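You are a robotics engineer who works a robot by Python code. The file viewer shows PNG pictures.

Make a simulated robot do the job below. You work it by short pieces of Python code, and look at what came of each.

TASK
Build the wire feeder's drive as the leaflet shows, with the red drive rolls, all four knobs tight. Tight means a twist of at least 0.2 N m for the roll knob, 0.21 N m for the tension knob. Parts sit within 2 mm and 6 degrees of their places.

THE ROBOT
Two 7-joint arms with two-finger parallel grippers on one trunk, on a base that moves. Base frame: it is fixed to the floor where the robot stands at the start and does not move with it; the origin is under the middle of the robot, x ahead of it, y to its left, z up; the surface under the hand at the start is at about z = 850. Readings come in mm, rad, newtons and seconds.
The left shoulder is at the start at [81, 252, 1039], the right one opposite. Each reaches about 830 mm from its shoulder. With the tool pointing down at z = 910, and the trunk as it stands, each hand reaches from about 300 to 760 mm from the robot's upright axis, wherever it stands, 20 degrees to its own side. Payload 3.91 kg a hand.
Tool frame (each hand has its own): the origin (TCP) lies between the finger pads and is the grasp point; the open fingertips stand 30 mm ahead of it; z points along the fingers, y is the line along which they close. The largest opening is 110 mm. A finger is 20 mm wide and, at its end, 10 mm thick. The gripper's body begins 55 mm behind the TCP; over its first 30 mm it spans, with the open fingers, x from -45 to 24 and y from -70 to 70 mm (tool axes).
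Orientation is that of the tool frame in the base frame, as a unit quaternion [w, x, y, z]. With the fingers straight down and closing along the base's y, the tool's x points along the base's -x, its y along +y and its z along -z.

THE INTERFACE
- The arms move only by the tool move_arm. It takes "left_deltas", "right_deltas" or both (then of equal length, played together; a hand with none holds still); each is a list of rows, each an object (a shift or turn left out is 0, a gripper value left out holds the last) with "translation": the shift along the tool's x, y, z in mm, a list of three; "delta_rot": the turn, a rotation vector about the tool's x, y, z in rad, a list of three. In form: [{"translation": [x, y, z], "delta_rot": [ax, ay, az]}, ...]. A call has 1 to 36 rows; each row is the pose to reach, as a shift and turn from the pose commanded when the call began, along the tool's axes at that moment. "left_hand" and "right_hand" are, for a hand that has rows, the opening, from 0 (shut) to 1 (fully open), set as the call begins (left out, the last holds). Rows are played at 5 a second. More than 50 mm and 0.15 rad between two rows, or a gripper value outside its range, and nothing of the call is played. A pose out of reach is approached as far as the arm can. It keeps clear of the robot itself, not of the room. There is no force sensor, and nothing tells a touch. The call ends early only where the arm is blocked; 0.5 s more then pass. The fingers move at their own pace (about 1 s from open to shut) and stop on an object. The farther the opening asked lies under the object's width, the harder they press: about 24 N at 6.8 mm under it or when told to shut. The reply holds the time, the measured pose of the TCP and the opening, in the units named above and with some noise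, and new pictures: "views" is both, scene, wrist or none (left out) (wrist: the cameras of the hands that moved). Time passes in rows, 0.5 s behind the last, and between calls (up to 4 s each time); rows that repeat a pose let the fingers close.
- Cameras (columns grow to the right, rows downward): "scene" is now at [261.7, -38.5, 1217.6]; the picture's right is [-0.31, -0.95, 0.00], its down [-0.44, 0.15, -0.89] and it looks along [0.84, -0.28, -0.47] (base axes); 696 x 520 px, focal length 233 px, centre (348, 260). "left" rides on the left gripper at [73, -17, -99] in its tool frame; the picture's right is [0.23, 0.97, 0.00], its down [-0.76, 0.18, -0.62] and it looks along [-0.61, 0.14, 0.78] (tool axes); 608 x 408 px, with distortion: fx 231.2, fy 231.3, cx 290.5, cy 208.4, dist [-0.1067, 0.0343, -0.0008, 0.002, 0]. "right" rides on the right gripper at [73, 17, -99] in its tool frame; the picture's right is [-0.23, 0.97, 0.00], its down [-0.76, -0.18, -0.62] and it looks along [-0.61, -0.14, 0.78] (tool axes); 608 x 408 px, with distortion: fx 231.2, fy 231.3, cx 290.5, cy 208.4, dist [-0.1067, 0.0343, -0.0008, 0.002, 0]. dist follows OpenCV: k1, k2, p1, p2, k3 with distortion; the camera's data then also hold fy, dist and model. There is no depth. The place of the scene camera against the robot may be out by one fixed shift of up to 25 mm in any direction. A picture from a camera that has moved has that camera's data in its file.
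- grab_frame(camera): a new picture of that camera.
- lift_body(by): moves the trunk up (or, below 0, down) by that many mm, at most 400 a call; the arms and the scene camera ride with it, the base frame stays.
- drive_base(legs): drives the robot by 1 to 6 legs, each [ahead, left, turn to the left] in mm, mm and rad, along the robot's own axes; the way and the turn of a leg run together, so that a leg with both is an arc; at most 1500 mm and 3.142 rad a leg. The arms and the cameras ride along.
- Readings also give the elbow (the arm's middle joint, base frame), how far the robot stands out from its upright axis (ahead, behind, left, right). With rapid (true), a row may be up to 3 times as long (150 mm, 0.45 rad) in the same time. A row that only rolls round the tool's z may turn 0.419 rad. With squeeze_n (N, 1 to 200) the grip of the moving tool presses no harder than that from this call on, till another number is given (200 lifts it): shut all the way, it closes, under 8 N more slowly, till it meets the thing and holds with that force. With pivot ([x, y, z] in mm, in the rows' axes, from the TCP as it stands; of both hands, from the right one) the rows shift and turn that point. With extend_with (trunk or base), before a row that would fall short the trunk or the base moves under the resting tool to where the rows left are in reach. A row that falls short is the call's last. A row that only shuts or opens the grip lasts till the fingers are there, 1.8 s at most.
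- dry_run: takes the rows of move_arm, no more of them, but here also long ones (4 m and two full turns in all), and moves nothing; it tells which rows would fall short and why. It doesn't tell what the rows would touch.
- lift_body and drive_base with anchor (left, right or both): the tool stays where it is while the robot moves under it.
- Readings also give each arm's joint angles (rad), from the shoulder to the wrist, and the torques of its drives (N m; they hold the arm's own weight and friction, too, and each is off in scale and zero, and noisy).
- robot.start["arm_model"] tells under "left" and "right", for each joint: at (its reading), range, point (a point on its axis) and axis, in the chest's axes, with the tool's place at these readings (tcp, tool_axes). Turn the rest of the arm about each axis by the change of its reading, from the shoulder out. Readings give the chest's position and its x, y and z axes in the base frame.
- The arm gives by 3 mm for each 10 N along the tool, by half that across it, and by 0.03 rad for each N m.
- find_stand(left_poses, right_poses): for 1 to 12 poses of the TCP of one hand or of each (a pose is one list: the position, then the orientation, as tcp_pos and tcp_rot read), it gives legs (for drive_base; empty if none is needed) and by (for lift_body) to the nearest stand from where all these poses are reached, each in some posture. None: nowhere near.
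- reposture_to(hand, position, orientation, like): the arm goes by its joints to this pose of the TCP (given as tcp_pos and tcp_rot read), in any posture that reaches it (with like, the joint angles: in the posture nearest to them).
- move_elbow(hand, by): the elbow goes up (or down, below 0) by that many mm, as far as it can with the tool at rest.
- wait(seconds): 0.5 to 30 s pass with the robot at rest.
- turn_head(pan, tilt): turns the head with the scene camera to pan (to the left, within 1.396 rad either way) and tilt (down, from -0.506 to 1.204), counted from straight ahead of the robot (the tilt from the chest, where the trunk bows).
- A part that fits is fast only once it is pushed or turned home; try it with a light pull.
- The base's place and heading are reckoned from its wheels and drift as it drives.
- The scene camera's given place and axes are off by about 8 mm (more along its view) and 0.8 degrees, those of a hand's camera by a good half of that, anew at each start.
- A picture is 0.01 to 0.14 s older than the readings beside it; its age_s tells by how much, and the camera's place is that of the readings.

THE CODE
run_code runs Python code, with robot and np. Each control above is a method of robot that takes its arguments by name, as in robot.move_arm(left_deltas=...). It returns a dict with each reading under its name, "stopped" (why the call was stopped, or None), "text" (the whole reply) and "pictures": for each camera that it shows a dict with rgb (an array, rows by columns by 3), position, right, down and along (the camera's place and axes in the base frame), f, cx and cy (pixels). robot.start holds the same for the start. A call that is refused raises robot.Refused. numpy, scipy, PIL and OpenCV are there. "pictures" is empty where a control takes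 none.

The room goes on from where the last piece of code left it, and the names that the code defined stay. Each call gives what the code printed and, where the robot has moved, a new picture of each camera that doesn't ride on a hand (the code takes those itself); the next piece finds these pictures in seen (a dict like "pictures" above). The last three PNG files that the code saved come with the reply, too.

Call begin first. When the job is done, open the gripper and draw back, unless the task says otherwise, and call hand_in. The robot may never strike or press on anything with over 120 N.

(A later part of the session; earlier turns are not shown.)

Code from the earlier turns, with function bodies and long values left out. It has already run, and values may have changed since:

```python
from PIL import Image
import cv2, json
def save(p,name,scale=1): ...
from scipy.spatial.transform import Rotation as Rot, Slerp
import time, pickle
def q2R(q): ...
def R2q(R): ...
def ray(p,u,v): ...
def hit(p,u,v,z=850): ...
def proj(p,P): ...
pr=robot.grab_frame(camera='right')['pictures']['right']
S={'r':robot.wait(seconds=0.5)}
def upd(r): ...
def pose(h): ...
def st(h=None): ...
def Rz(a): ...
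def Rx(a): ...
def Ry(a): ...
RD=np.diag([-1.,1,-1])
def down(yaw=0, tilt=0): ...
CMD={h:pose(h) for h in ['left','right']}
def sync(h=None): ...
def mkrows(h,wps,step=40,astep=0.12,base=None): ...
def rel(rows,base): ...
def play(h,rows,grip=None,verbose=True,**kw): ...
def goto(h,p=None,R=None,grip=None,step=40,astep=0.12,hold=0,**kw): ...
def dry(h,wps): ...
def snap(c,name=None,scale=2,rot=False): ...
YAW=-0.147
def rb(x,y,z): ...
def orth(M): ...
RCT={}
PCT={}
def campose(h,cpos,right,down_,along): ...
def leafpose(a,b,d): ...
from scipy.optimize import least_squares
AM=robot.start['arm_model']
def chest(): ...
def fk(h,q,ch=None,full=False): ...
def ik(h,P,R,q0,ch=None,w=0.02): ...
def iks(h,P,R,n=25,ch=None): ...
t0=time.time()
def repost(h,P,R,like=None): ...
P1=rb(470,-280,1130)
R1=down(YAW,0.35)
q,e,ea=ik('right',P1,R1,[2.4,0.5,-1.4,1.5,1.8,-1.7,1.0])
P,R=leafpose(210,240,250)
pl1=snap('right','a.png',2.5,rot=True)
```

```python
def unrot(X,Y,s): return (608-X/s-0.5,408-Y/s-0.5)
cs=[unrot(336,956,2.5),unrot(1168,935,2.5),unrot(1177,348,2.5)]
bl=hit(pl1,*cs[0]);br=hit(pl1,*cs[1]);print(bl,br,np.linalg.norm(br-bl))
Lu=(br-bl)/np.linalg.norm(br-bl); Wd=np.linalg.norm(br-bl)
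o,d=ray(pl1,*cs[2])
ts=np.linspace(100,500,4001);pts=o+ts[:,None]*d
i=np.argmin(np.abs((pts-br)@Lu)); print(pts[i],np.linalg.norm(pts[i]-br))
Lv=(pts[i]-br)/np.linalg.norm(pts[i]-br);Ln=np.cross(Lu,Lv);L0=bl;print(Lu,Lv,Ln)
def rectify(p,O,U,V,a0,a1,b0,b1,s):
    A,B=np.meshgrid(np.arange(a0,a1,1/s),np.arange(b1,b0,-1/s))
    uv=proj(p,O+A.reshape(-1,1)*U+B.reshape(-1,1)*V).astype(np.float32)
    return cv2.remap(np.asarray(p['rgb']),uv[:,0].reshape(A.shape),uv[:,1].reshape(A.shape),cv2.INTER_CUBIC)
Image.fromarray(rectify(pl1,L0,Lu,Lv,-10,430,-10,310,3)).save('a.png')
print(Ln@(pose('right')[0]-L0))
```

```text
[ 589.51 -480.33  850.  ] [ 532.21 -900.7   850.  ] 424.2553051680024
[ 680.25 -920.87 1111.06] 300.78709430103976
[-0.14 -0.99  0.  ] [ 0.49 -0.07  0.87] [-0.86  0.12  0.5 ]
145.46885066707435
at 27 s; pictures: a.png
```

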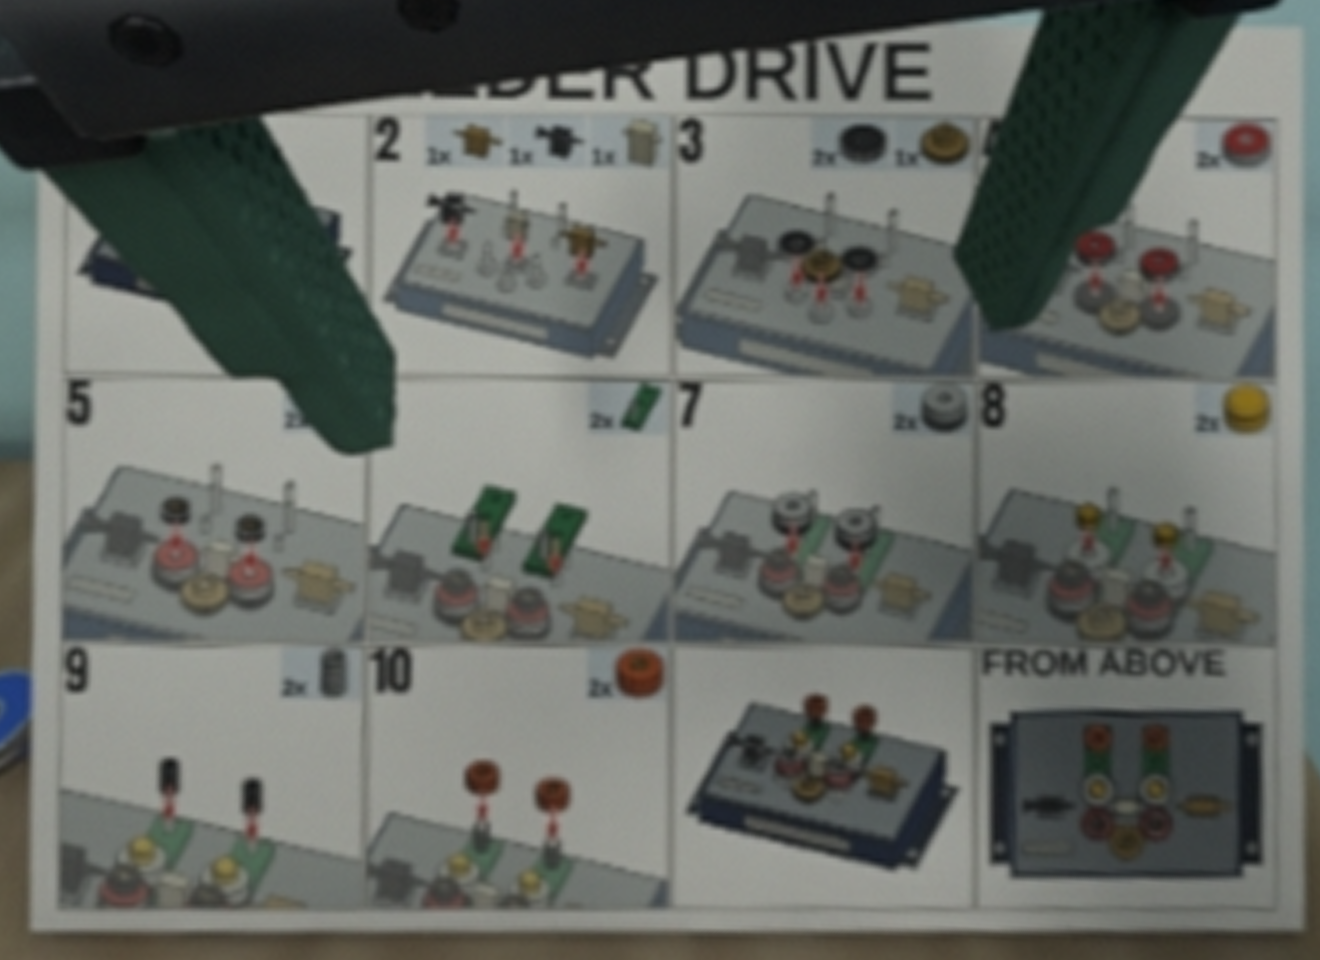

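```python
for a,b in [(162,255),(262,255),(362,255),(362,170),(262,170),(162,170),(62,170),(362,100),(162,100)]:
    P,R=leafpose(a,b,190);print(a,b,P,end=' ');dry('right',[(P,R)])
```

```text
162 255 [ 635.19 -649.48 1102.68] right hand would fall short: row 1 (row 1: the arm is stretched; short by 64.0 mm and 0.0 rad; no clear posture reaches the last pose from here; it does with the base 100.0 mm ahead and 0.0 to the left; it does with the tool turned by [0.035, -0.524, 0.035] rad about the base axes; with extend_with the robot looks for a place from which the rows are in reach)
262 255 [ 621.68 -748.57 1102.68] right hand would fall short: row 1 (row 1: the arm is stretched; short by 57.0 mm and 0.017 rad; no clear posture reaches the last pose from here; it does with the base 100.0 mm ahead and 0.0 to the left; with extend_with the robot looks for a place from which the rows are in reach)
362 255 [ 608.18 -847.65 1102.68] right hand would fall short: row 1 (row 1: the arm is stretched; short by 108.0 mm and 0.017 rad; no clear posture reaches the last pose from here; it does with the base 200.0 mm ahead and 0.0 to the left; with extend_with the robot looks for a place from which the rows are in reach)
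362 170 [ 566.34 -841.95 1028.91] right hand would fall short: row 1 (row 1: the arm is stretched; short by 16.0 mm and 0.0 rad; no clear posture reaches the last pose from here; it does with the base 100.0 mm ahead and 0.0 to the left; it does with the tool turned by [0.035, -0.524, 0.035] rad about the base axes; with extend_with the robot looks for a place from which the rows are in reach)
262 170 [ 579.85 -742.87 1028.91] every row is in reach
162 170 [ 593.35 -643.78 1028.91] every row is in reach
62 170 [ 606.86 -544.7  1028.91] every row is in reach
362 100 [ 531.89 -837.26  968.16] every row is in reach
162 100 [ 558.9  -639.09  968.16] every row is in reach
at 27 s; pictures: scene
```

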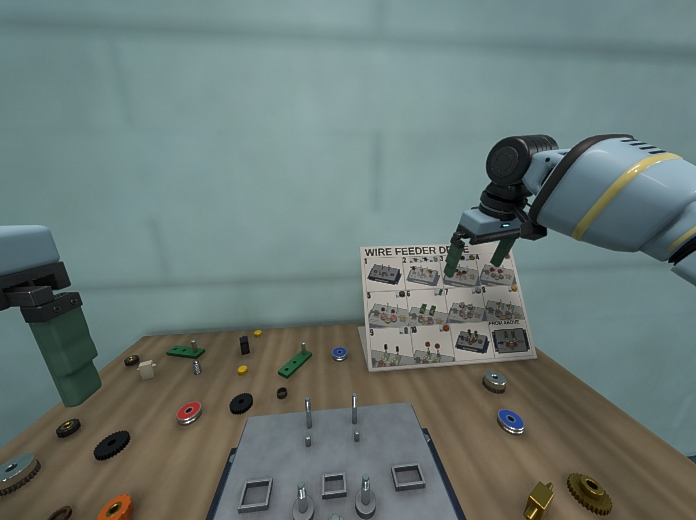

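```python
def leafpose2(a,b,d,t):
    al=-Ln*np.cos(t)+Lv*np.sin(t); dn=Lv*np.cos(t)+Ln*np.sin(t)
    return campose('right',L0+Lu*a+Lv*b+Ln*d,-Lu,dn,al)
def clear_leaf(P,R):
    pts=np.array([[x,y,30] for x in(-10,10) for y in(-65,65)]+[[x,y,-55] for x in(-45,24) for y in(-70,70)])
    return ((P+pts@R.T-L0)@Ln).min()
LP=[]
for a,b,t in [(162,205,0.45),(250,205,0.45),(300,130,0.45),(200,130,0.45),(100,130,0.45)]:
    P,R=leafpose2(a,b,172,t);print(a,b,P,clear_leaf(P,R),end=' ');r=dry('right',[(P,R)])
```

```text
162 205 [ 642.73 -650.51 1102.87] 25.214066183463206 every row is in reach
250 205 [ 630.84 -737.71 1102.87] 25.21406618346342 every row is in reach
300 130 [ 587.18 -782.22 1037.78] 25.214066183463316 every row is in reach
200 130 [ 600.68 -683.13 1037.78] 25.214066183463316 every row is in reach
100 130 [ 614.19 -584.05 1037.78] 25.21406618346333 every row is in reach
at 27 s; pictures: scene
```

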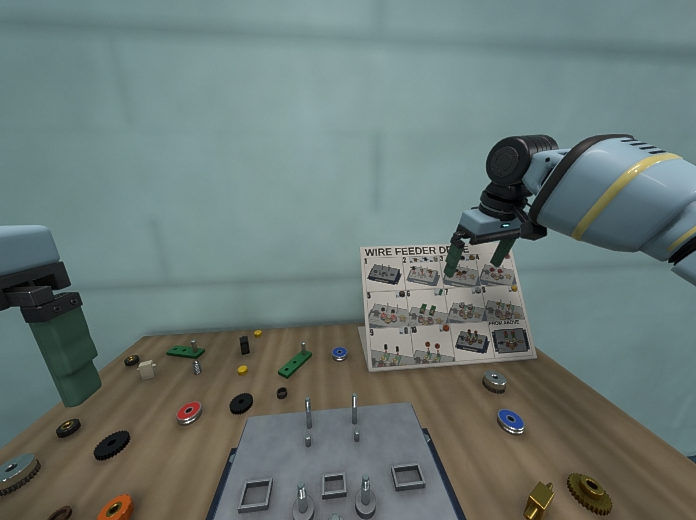

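```python
def snapavg(c,n=4):
    upd(robot.wait(seconds=0.5))
    p=snap(c); acc=p['rgb'].astype(np.float32)
    for i in range(n-1): acc+=robot.grab_frame(camera=c)['pictures'][c]['rgb']
    p['rgb']=(acc/n+0.5).astype(np.uint8); return p
def sharpen(im,s=3,k=1.2):
    f=im.astype(np.float32); return np.clip(f+k*(f-cv2.GaussianBlur(f,(0,0),s)),0,255).astype(np.uint8)
def stretch(im,lo=0.2,hi=99.8):
    f=im.astype(np.float32);a,b=np.percentile(f,[lo,hi]);return np.clip((f-a)/(b-a)*255,0,255).astype(np.uint8)
P,R=leafpose2(162,205,215,0.45);goto('right',P,R)
for a,b,t in [(162,205,0.45),(262,205,0.45),(310,130,0.45),(162,130,0.45)]:
    P,R=leafpose2(a,b,172,t);goto('right',P,R,step=25); LP.append(snapavg('right'))
Image.fromarray(stretch(sharpen(rectify(LP[0],L0,Lu,Lv,108,216,180,275,11),9))).save('a.png')
Image.fromarray(stretch(sharpen(rectify(LP[1],L0,Lu,Lv,210,420,95,275,6),5))).save('b.png')
Image.fromarray(stretch(sharpen(rectify(LP[3],L0,Lu,Lv,5,220,5,190,6),5))).save('c.png')
```

```text
right at [ 603.8 -646.5 1124.9] err [-1.95 -1.03  0.67] aerr 0.004 w 109.9 t 28.5
right at [ 642.4 -650.3 1103.1] err [-0.33  0.21  0.23] aerr 0.002 w 109.9 t 29.4
right at [ 628.9 -749.9 1104.3] err [-0.32 -0.3   1.43] aerr 0.002 w 109.9 t 31.2
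right at [ 587.4 -792.1 1037.7] err [ 1.58  0.03 -0.08] aerr 0.004 w 109.9 t 33.0
right at [ 606.6 -645.1 1038.5] err [0.79 0.38 0.72] aerr 0.004 w 109.9 t 35.1
at 36 s; pictures: scene, a.png, b.png, c.png
```

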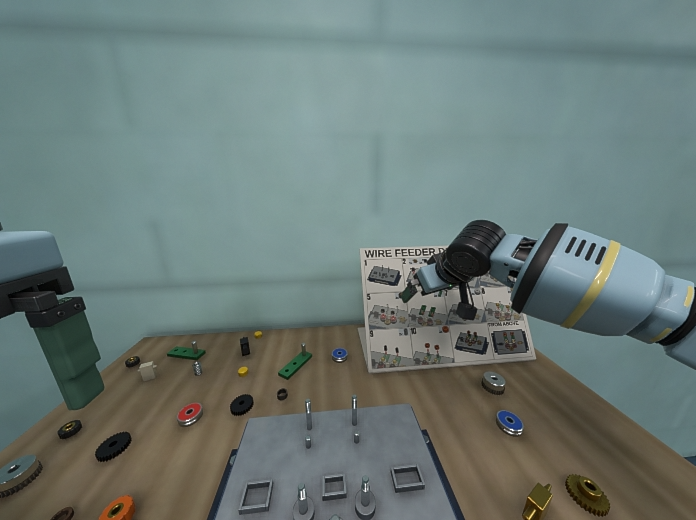

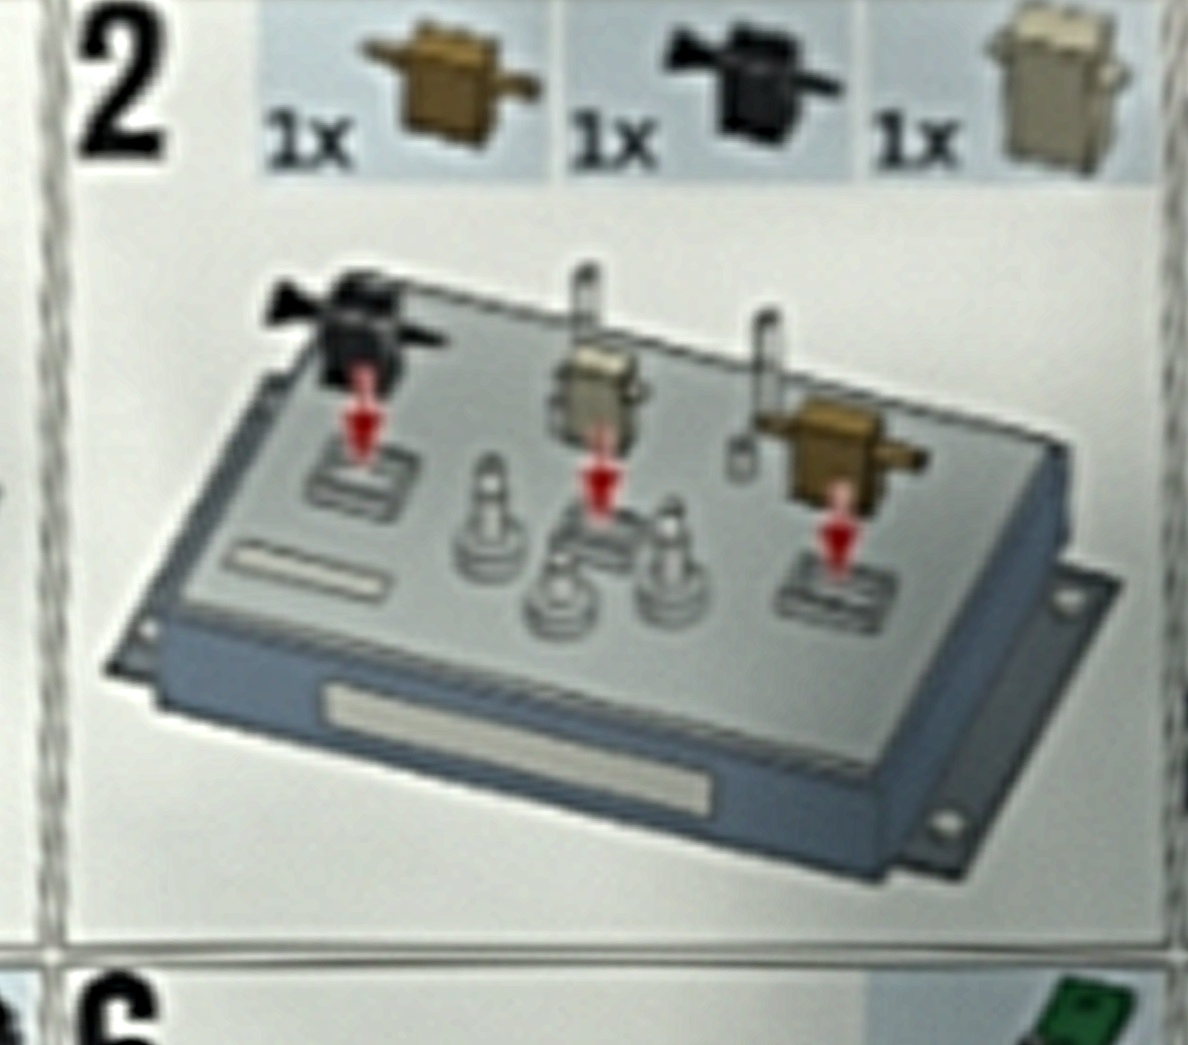

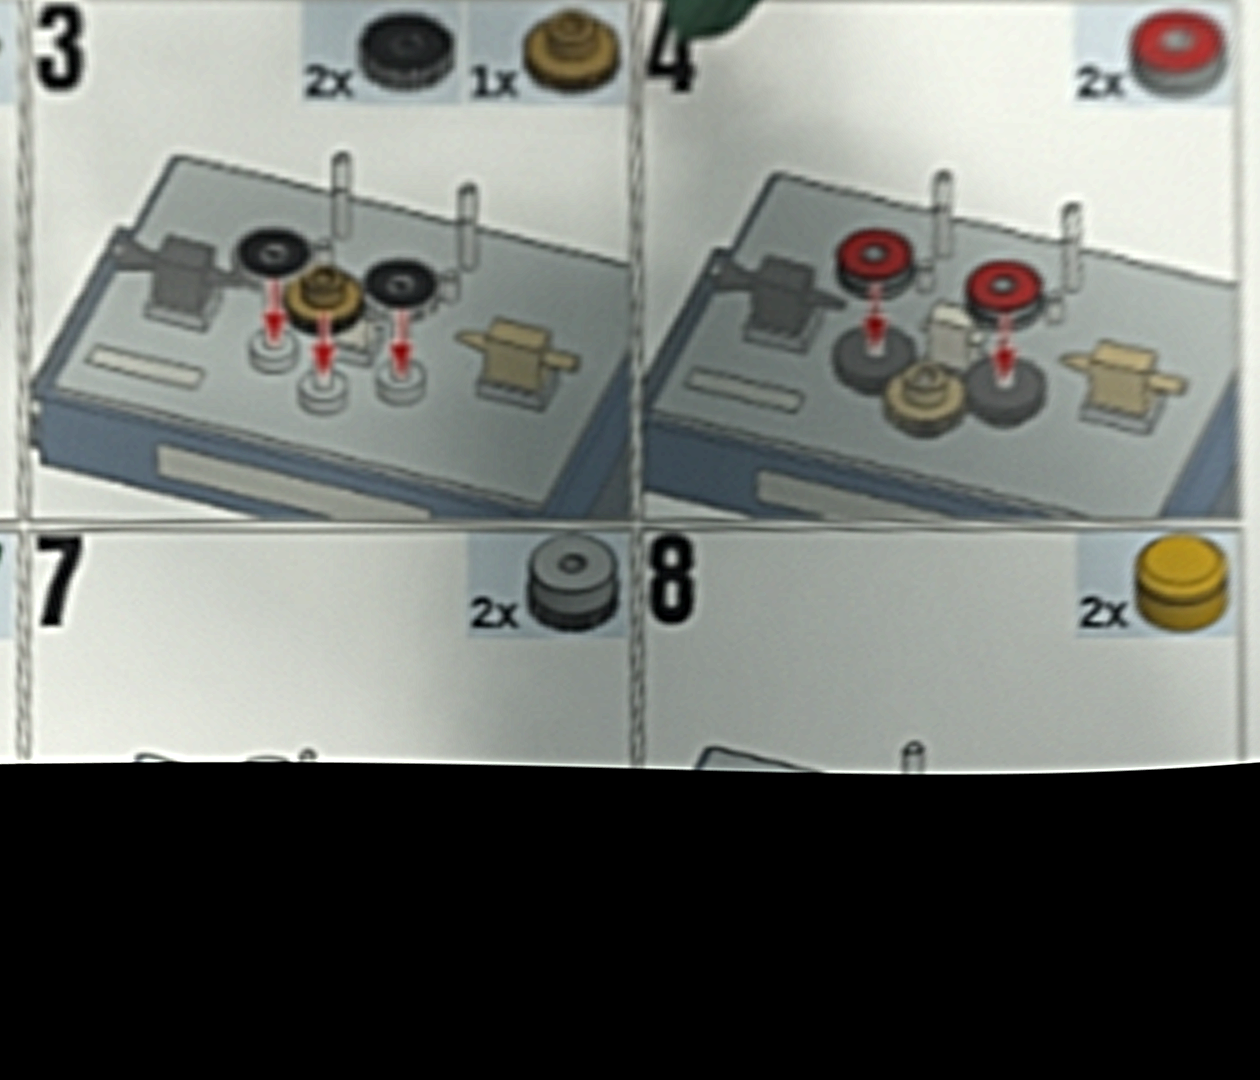

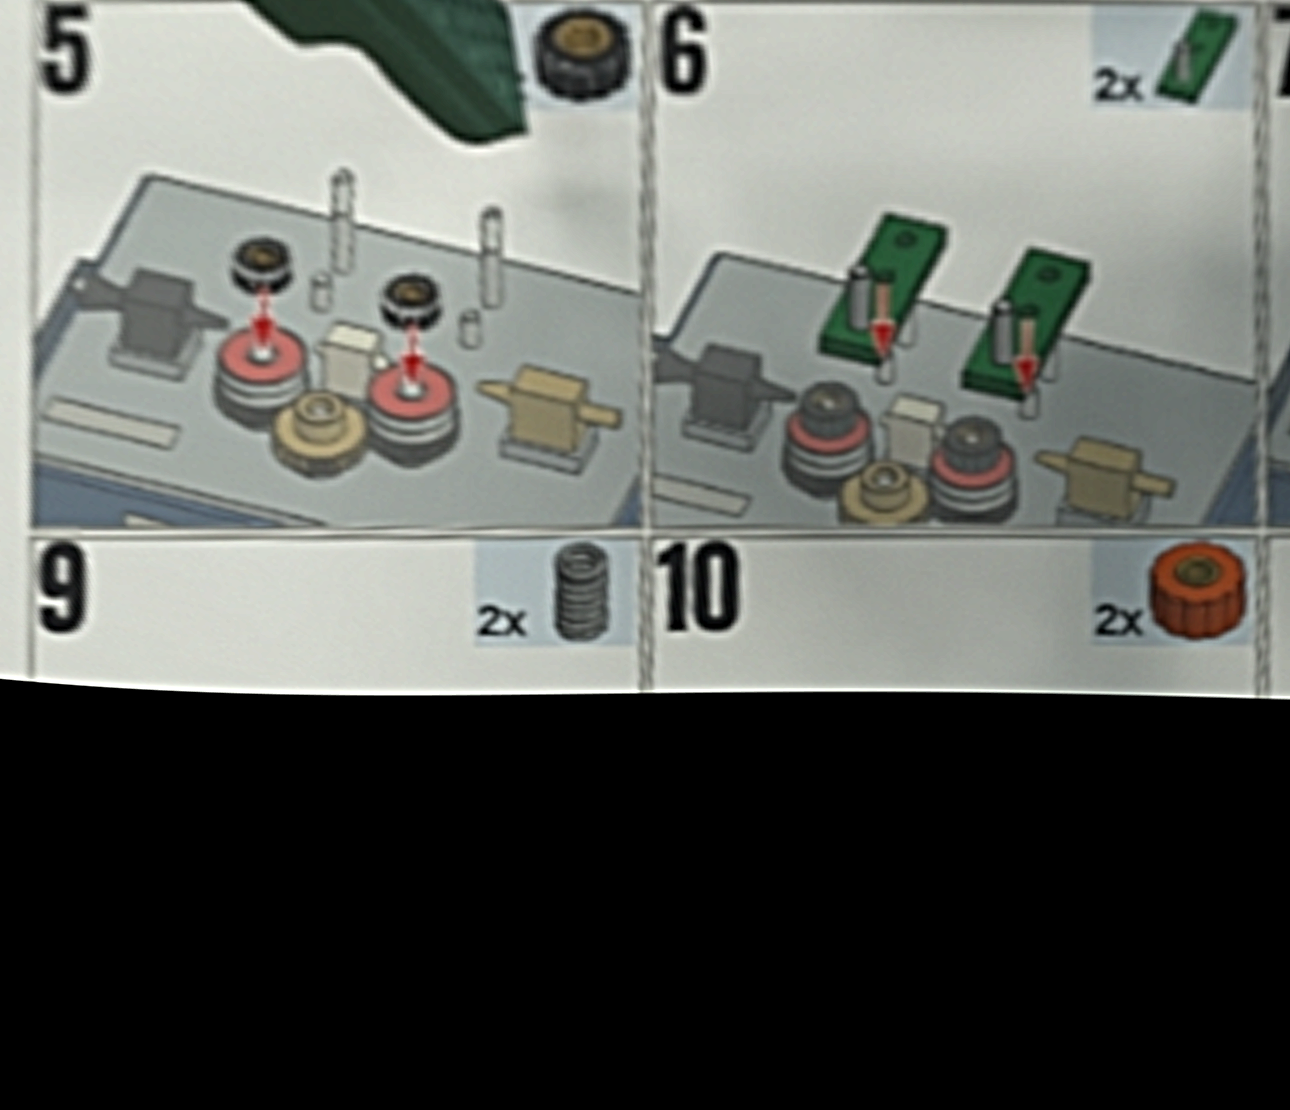

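```python
for a,b,t in [(150,65,0.3),(320,65,0.3)]:
    P,R=leafpose2(a,b,178,t);print(P,clear_leaf(P,R));goto('right',P,R,step=25); LP.append(snapavg('right'))
Image.fromarray(stretch(sharpen(rectify(LP[2],L0,Lu,Lv,210,420,92,190,7),6))).save('a.png')
Image.fromarray(stretch(sharpen(rectify(LP[4],L0,Lu,Lv,5,220,3,100,7),6))).save('b.png')
Image.fromarray(stretch(sharpen(rectify(LP[5],L0,Lu,Lv,210,420,3,100,8),6))).save('c.png')
```

```text
[ 567.36 -628.13  966.06] 22.522841230790913
right at [ 567.7 -627.7  966.7] err [0.34 0.43 0.64] aerr 0.004 w 109.9 t 37.5
[ 544.4  -796.57  966.06] 22.522841230790974
right at [ 544.  -799.   967.8] err [-0.4  -2.43  1.74] aerr 0.004 w 109.9 t 39.9
at 40 s; pictures: scene, a.png, b.png, c.png
```

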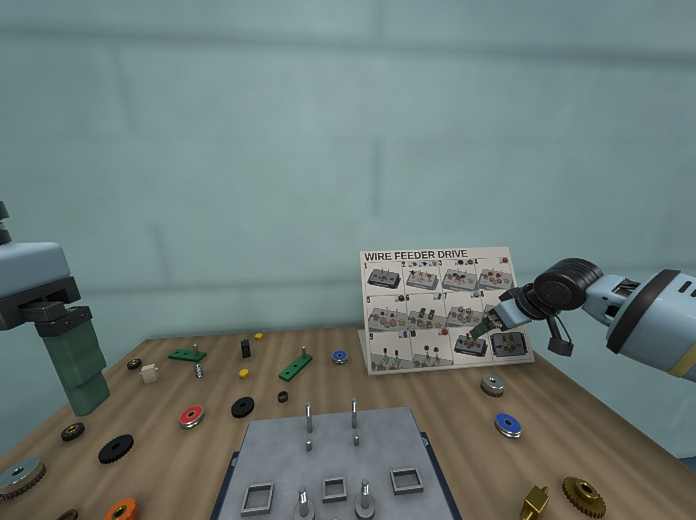

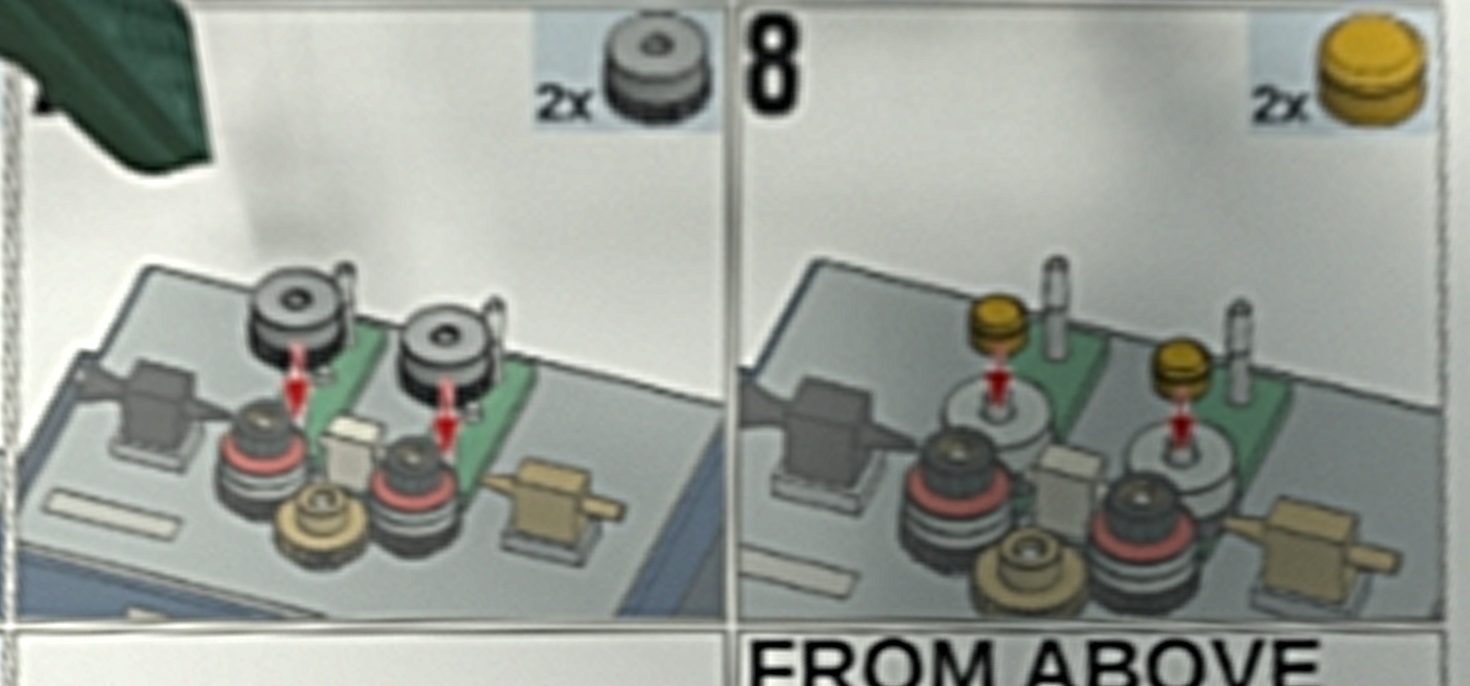

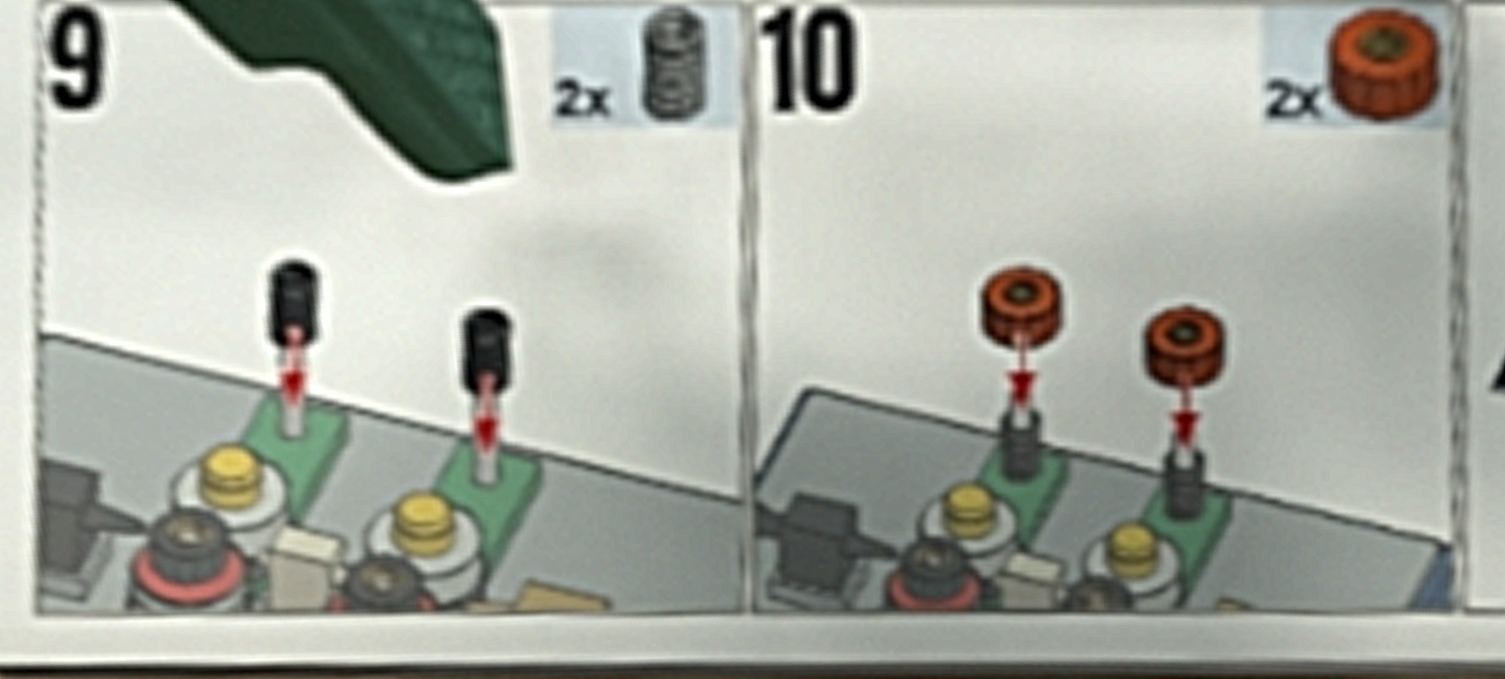

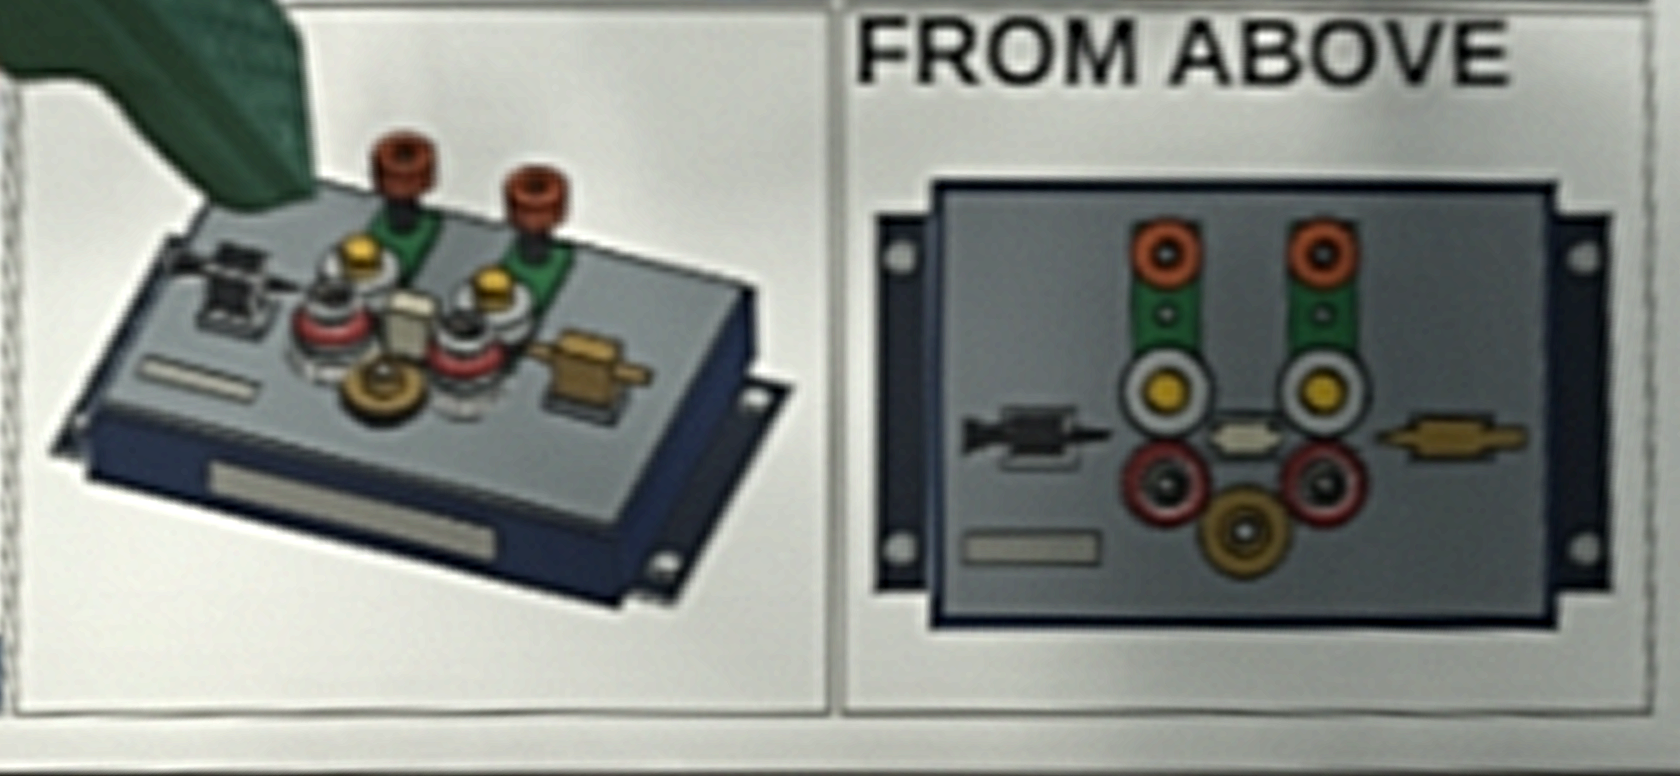

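```python
P,R=leafpose2(300,150,300,0.2);goto('right',P,R)
goto('right',rb(560,-150,1080),down(YAW,0.1))
PC=np.array([400.,-385,900])
def lookat(h,T,dist,yaw,tilt,pix=(290.5,130),roll=0):
    R=Rz(yaw)@Ry(-tilt)@Rx(roll)@RD
    d=np.array([(pix[0]-290.5)/231.2,(pix[1]-208.4)/231.2,1]);d/=np.linalg.norm(d)
    c=np.array(T)-R@RCT[h]@d*dist
    return c-R@PCT[h],R
P,R=lookat('right',PC,250,YAW,0,(290,110));print(P);goto('right',P,R)
p=snapavg('right');save(p,'a.png',2.5);st()
```

```text
right at [ 480.4 -766.5 1089.9] err [-0.18  1.19  1.33] aerr 0.003 w 109.9 t 42.1
right at [ 421.7 -536.1 1081.2] err [ 1.01 -0.19  1.2 ] aerr 0.007 w 109.9 t 43.8
[ 408.34 -387.13 1043.1 ]
right at [ 407.3 -386.  1041.1] err [-1.04  1.13 -2.  ] aerr 0.007 w 109.9 t 45.1
left [361.4, -113.6, 1128.9] [0.001, 0.075, 0.997, 0.0] w 110.2 q [2.716, 0.853, -1.468, 1.775, 2.08, -1.991, 1.052] elb [238.1, 134.8, 1180.3]
right [407.2, -385.9, 1041.5] [0.003, 0.074, 0.997, 0.001] w 109.9 q [2.484, 0.161, -1.487, 1.325, 1.861, -1.777, 1.21] elb [237.0, -634.3, 1159.2]
t 45.6 base [-111.3, -305.6, -0.147] stopped None
at 46 s; pictures: scene, a.png
```

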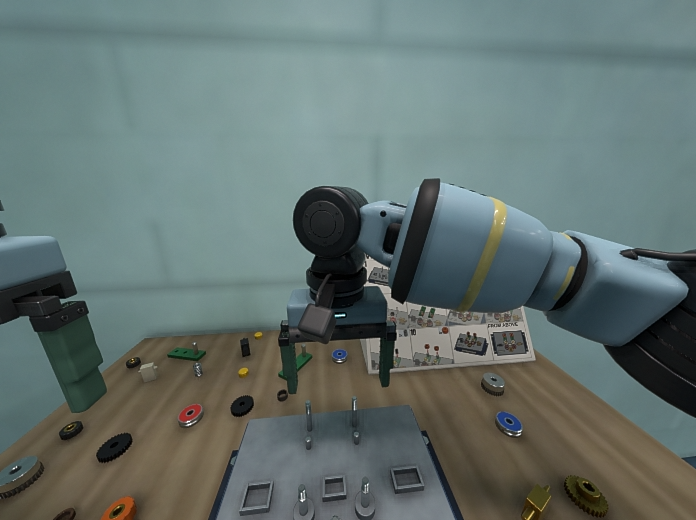

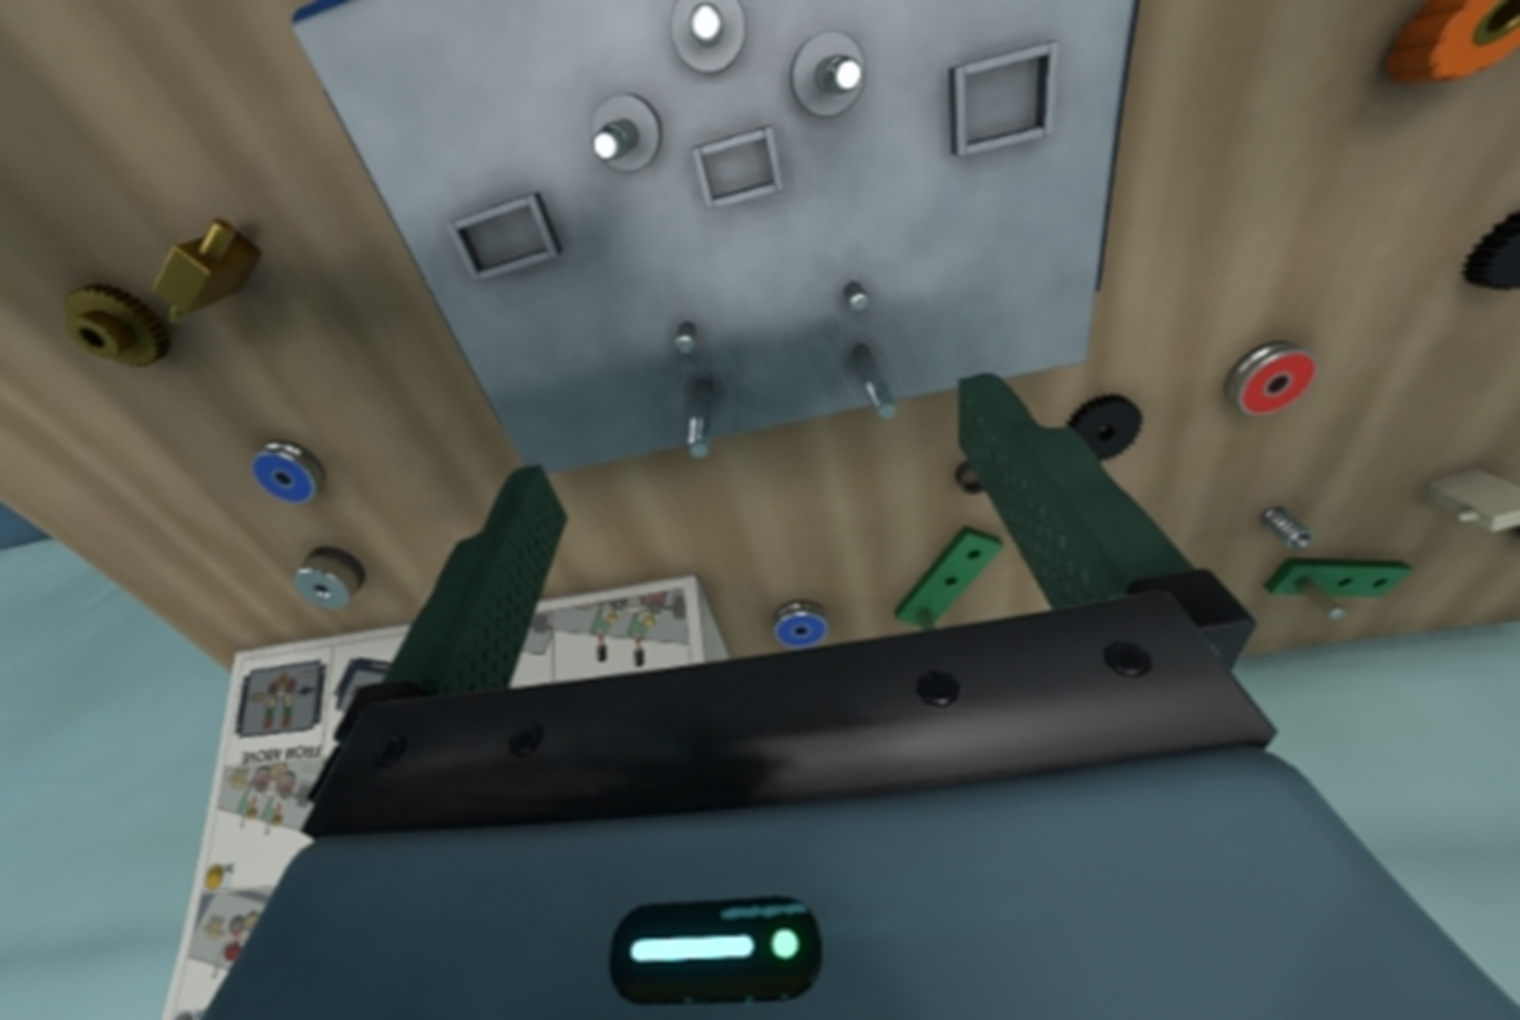

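```python
CAL={'right':[p],'left':[]}
def tipz(P,R):
    pts=np.array([[x,y,30] for x in(-10,10) for y in(-65,65)]+[[x,y,-55] for x in(-45,24) for y in(-70,70)]+[[90,0,-90]])
    return (P+pts@R.T)[:,2].min()
views=[(0,0,0,(290,140),260),(0,-0.35,0,(290,150),260),(0.6,-0.2,0,(290,140),250),(1.2,-0.2,0,(290,140),250),(0.6,0.2,0.25,(290,100),250),(0,0.3,0,(290,70),240),(-0.6,-0.1,-0.25,(290,140),250),(-1.2,-0.2,0,(290,140),250),(-0.5,-0.4,0.2,(290,150),260),(0,-0.2,0,(290,120),320)]
T=np.array([380.,-370,905])
W=[]
for yaw,tilt,roll,pix,dist in views:
    P,R=lookat('right',T,dist,YAW+yaw,tilt,pix,roll);W.append((P,R));print(P,tipz(P,R))
dry('right',W[:5]);dry('right',W[5:]);
```

```text
[ 359.6  -360.79 1048.09] 1018.0886028178479
[ 399.65 -364.53 1046.12] 1014.5056887401711
[ 385.87 -361.3  1039.71] 1008.3193172443239
[ 379.93 -359.51 1039.71] 1008.3193172443239
[ 386.95 -409.7  1045.74] 999.5010129467845
[ 377.94 -378.59 1051.42] 1019.8068035631723
[ 402.32 -338.61 1034.51] 988.5885119701172
[ 387.14 -377.69 1039.71] 1008.3193172443239
[ 388.39 -400.75 1043.97] 1001.1051077850074
[ 401.4  -367.03 1112.13] 1080.7394105422472
every row is in reach
every row is in reach
at 46 s; pictures: scene
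```

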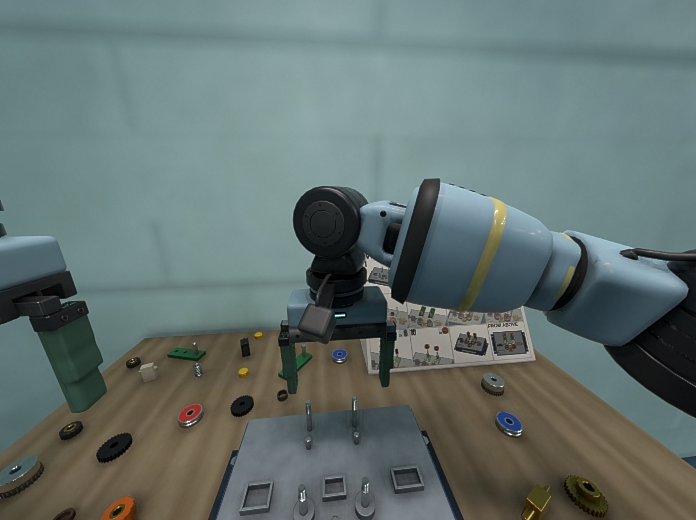

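```python
def tri(obs):
    A=np.zeros((3,3));b=np.zeros(3);rs=[]
    for p,u,v in obs:
        o,d=ray(p,u,v);M=np.eye(3)-np.outer(d,d);A+=M;b+=M@o;rs.append((o,M))
    X=np.linalg.solve(A,b);return X,[round(float(np.linalg.norm(M@(X-o))),2) for o,M in rs]
print(tri([(p,886/2.5,409/2.5),(pr,448/2,360/2)]),tri([(p,886/2.5,409/2.5),(seen['scene'],308,402)]))
for P,R in W:
    goto('right',P+[0,0,25],R); CAL['right'].append(snapavg('right',2))
def sheet(ps,name,cols=3,scale=1):
    ims=[np.asarray(p['rgb'] if isinstance(p,dict) else p) for p in ps]
    h=max(i.shape[0] for i in ims);w=max(i.shape[1] for i in ims);rows=(len(ims)+cols-1)//cols
    out=np.zeros((rows*h,cols*w,3),np.uint8)
    for k,i in enumerate(ims): out[k//cols*h:k//cols*h+i.shape[0],k%cols*w:k%cols*w+i.shape[1]]=i
    im=Image.fromarray(out)
    if scale!=1: im=im.resize((int(im.width*scale),int(im.height*scale)),Image.LANCZOS)
    im.save(name)
sheet(CAL['right'],'a.png')
```

```text
(array([ 449.26, -342.48,  951.02]), [2.36, 2.36]) (array([ 467.56, -352.04,  912.57]), [14.25, 14.25])
right at [ 360.6 -360.6 1074.2] err [1.   0.19 1.11] aerr 0.006 w 109.9 t 46.5
right at [ 400.7 -365.1 1071.5] err [ 1.05 -0.57  0.38] aerr 0.003 w 109.9 t 48.1
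right at [ 385.1 -363.  1065.3] err [-0.77 -1.7   0.59] aerr 0.004 w 109.9 t 50.1
right at [ 380.1 -360.  1063.5] err [ 0.17 -0.49 -1.21] aerr 0.004 w 109.9 t 52.1
right at [ 388.  -408.9 1069.4] err [ 1.05  0.8  -1.34] aerr 0.006 w 109.9 t 54.4
right at [ 377.1 -379.8 1075.3] err [-0.84 -1.21 -1.12] aerr 0.005 w 109.9 t 56.5
right at [ 402.9 -337.6 1058.1] err [ 0.58  1.01 -1.41] aerr 0.004 w 109.9 t 58.8
right at [ 386.9 -377.8 1064.1] err [-0.24 -0.11 -0.61] aerr 0.003 w 109.9 t 60.9
right at [ 387.2 -400.2 1068.7] err [-1.19  0.55 -0.27] aerr 0.007 w 109.9 t 63.0
right at [ 400.7 -366.  1137.9] err [-0.7   1.03  0.77] aerr 0.001 w 109.9 t 65.1
at 66 s; pictures: scene, a.png
```

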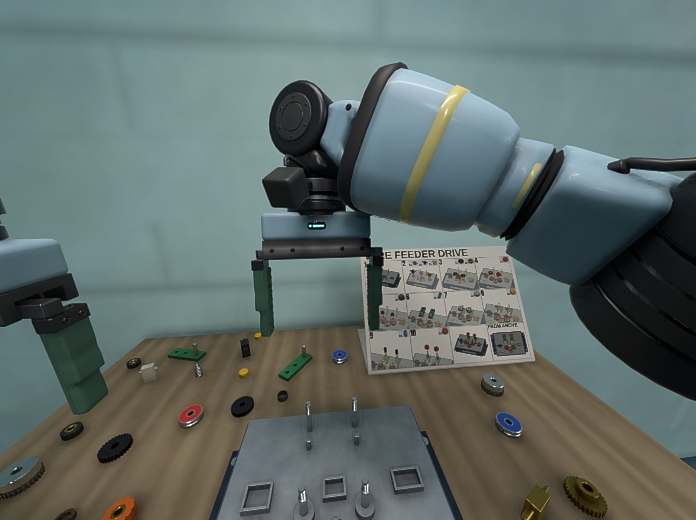

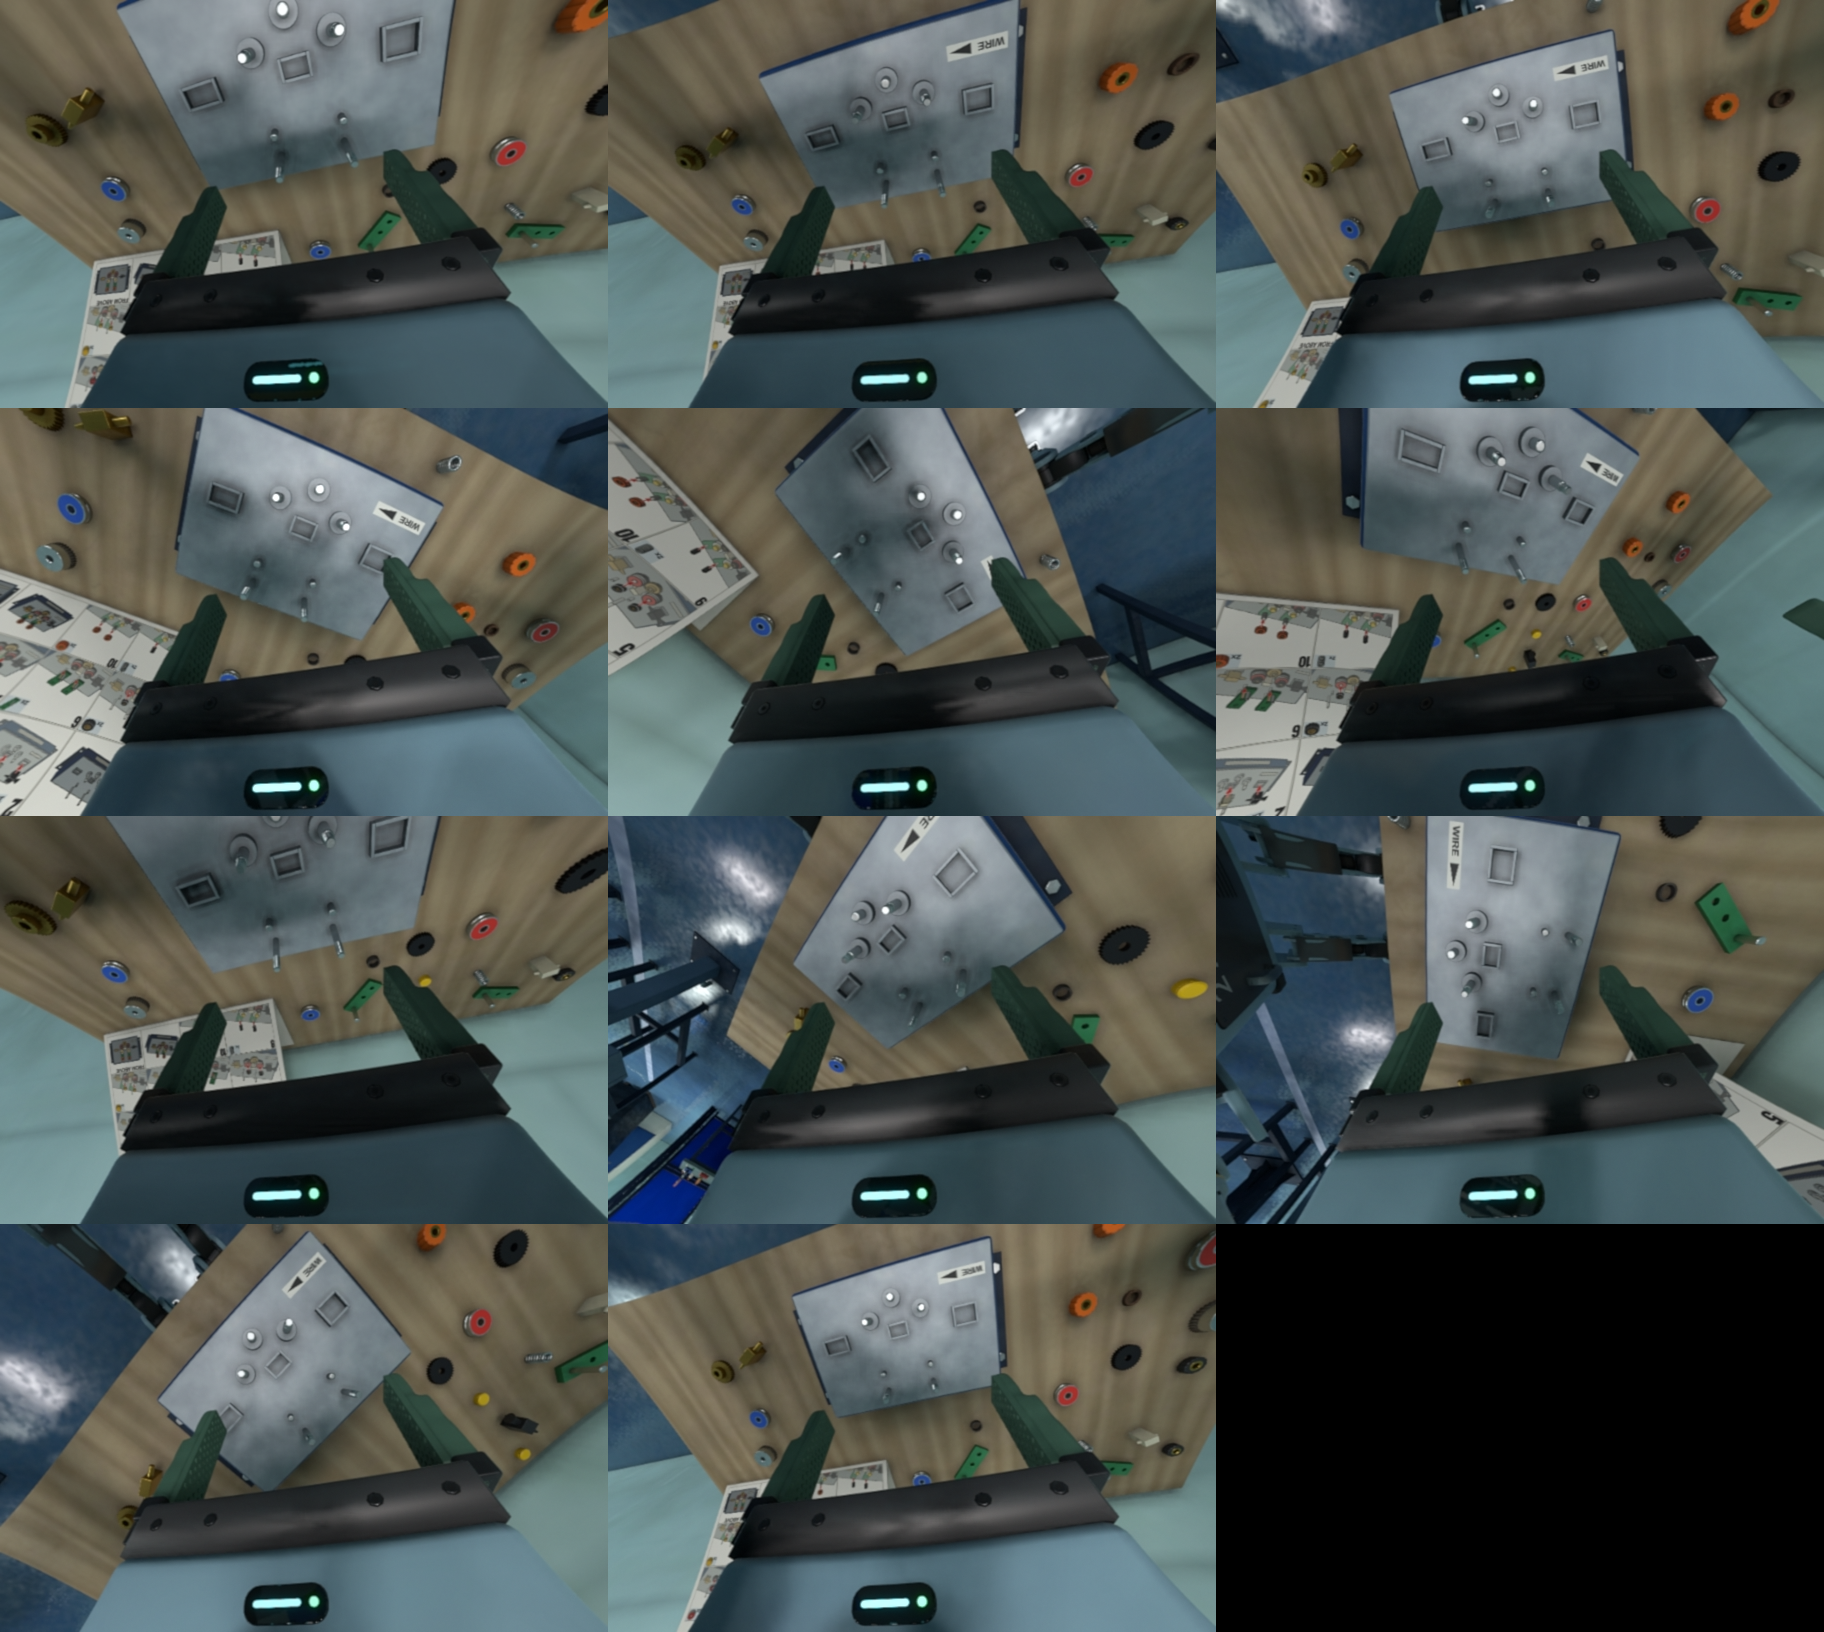

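```python
RPARK=(rb(440,-300,1080),down(YAW,0))
goto('right',*RPARK)
views=[(0,0,0,(290,140),285),(0,-0.35,0,(290,150),285),(-0.6,-0.2,0,(290,140),275),(-1.2,-0.2,0,(290,140),275),(-0.6,0.2,-0.25,(290,100),275),(0,0.3,0,(290,70),260),(0.6,-0.1,0.25,(290,140),275),(1.2,-0.2,0,(290,140),275),(0.5,-0.4,-0.2,(290,150),285)]
T=np.array([390.,-330,905])
W=[]
for yaw,tilt,roll,pix,dist in views:
    P,R=lookat('left',T,dist,YAW+yaw,tilt,pix,roll);W.append((P,R));print(P,tipz(P,R))
ok=dry('left',W[:5])['text'].startswith('every') and dry('left',W[5:])['text'].startswith('every')
if ok:
    for P,R in W:
        goto('left',P,R); CAL['left'].append(snapavg('left',2))
    sheet(CAL['left'],'a.png')
```

```text
right at [ 277.4 -664.1 1080.9] err [-2.61  2.61  0.9 ] aerr 0.004 w 109.9 t 67.9
[ 359.47 -333.79 1070.49] 1040.4902437504977
[ 405.96 -343.08 1069.91] 1038.2989826098856
[ 389.07 -339.18 1063.27] 1031.8810848993332
[ 384.05 -337.05 1063.27] 1031.8810848993332
[ 404.56 -284.52 1067.39] 1021.1551071345119
[ 383.43 -320.76 1068.98] 1037.366719879303
[ 400.2  -375.96 1056.39] 1010.4656972481077
[ 399.15 -328.82 1063.27] 1031.8810848993332
[ 406.46 -300.93 1067.8 ] 1024.9334981857205
every row is in reach
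every row is in reach
left at [ 359.7 -333.6 1072.7] err [0.23 0.19 2.21] aerr 0.003 w 110.2 t 69.7
left at [ 405.8 -343.4 1071.4] err [-0.16 -0.32  1.49] aerr 0.008 w 110.2 t 71.4
left at [ 388.8 -340.6 1064. ] err [-0.27 -1.42  0.73] aerr 0.001 w 110.2 t 73.5
left at [ 383.8 -339.3 1064.1] err [-0.25 -2.25  0.83] aerr 0.002 w 110.2 t 75.3
left at [ 404.6 -285.8 1067.8] err [ 0.04 -1.28  0.41] aerr 0.005 w 110.2 t 77.7
left at [ 384.  -324.  1069.1] err [ 0.57 -3.24  0.12] aerr 0.002 w 110.2 t 79.8
left at [ 400.5 -376.1 1056.8] err [ 0.3  -0.14  0.41] aerr 0.007 w 110.2 t 82.1
left at [ 399.1 -330.  1064.3] err [-0.05 -1.18  1.03] aerr 0.003 w 110.2 t 84.2
left at [ 407.6 -302.6 1068.2] err [ 1.14 -1.67  0.4 ] aerr 0.007 w 110.2 t 86.3
at 87 s; pictures: scene, a.png
```

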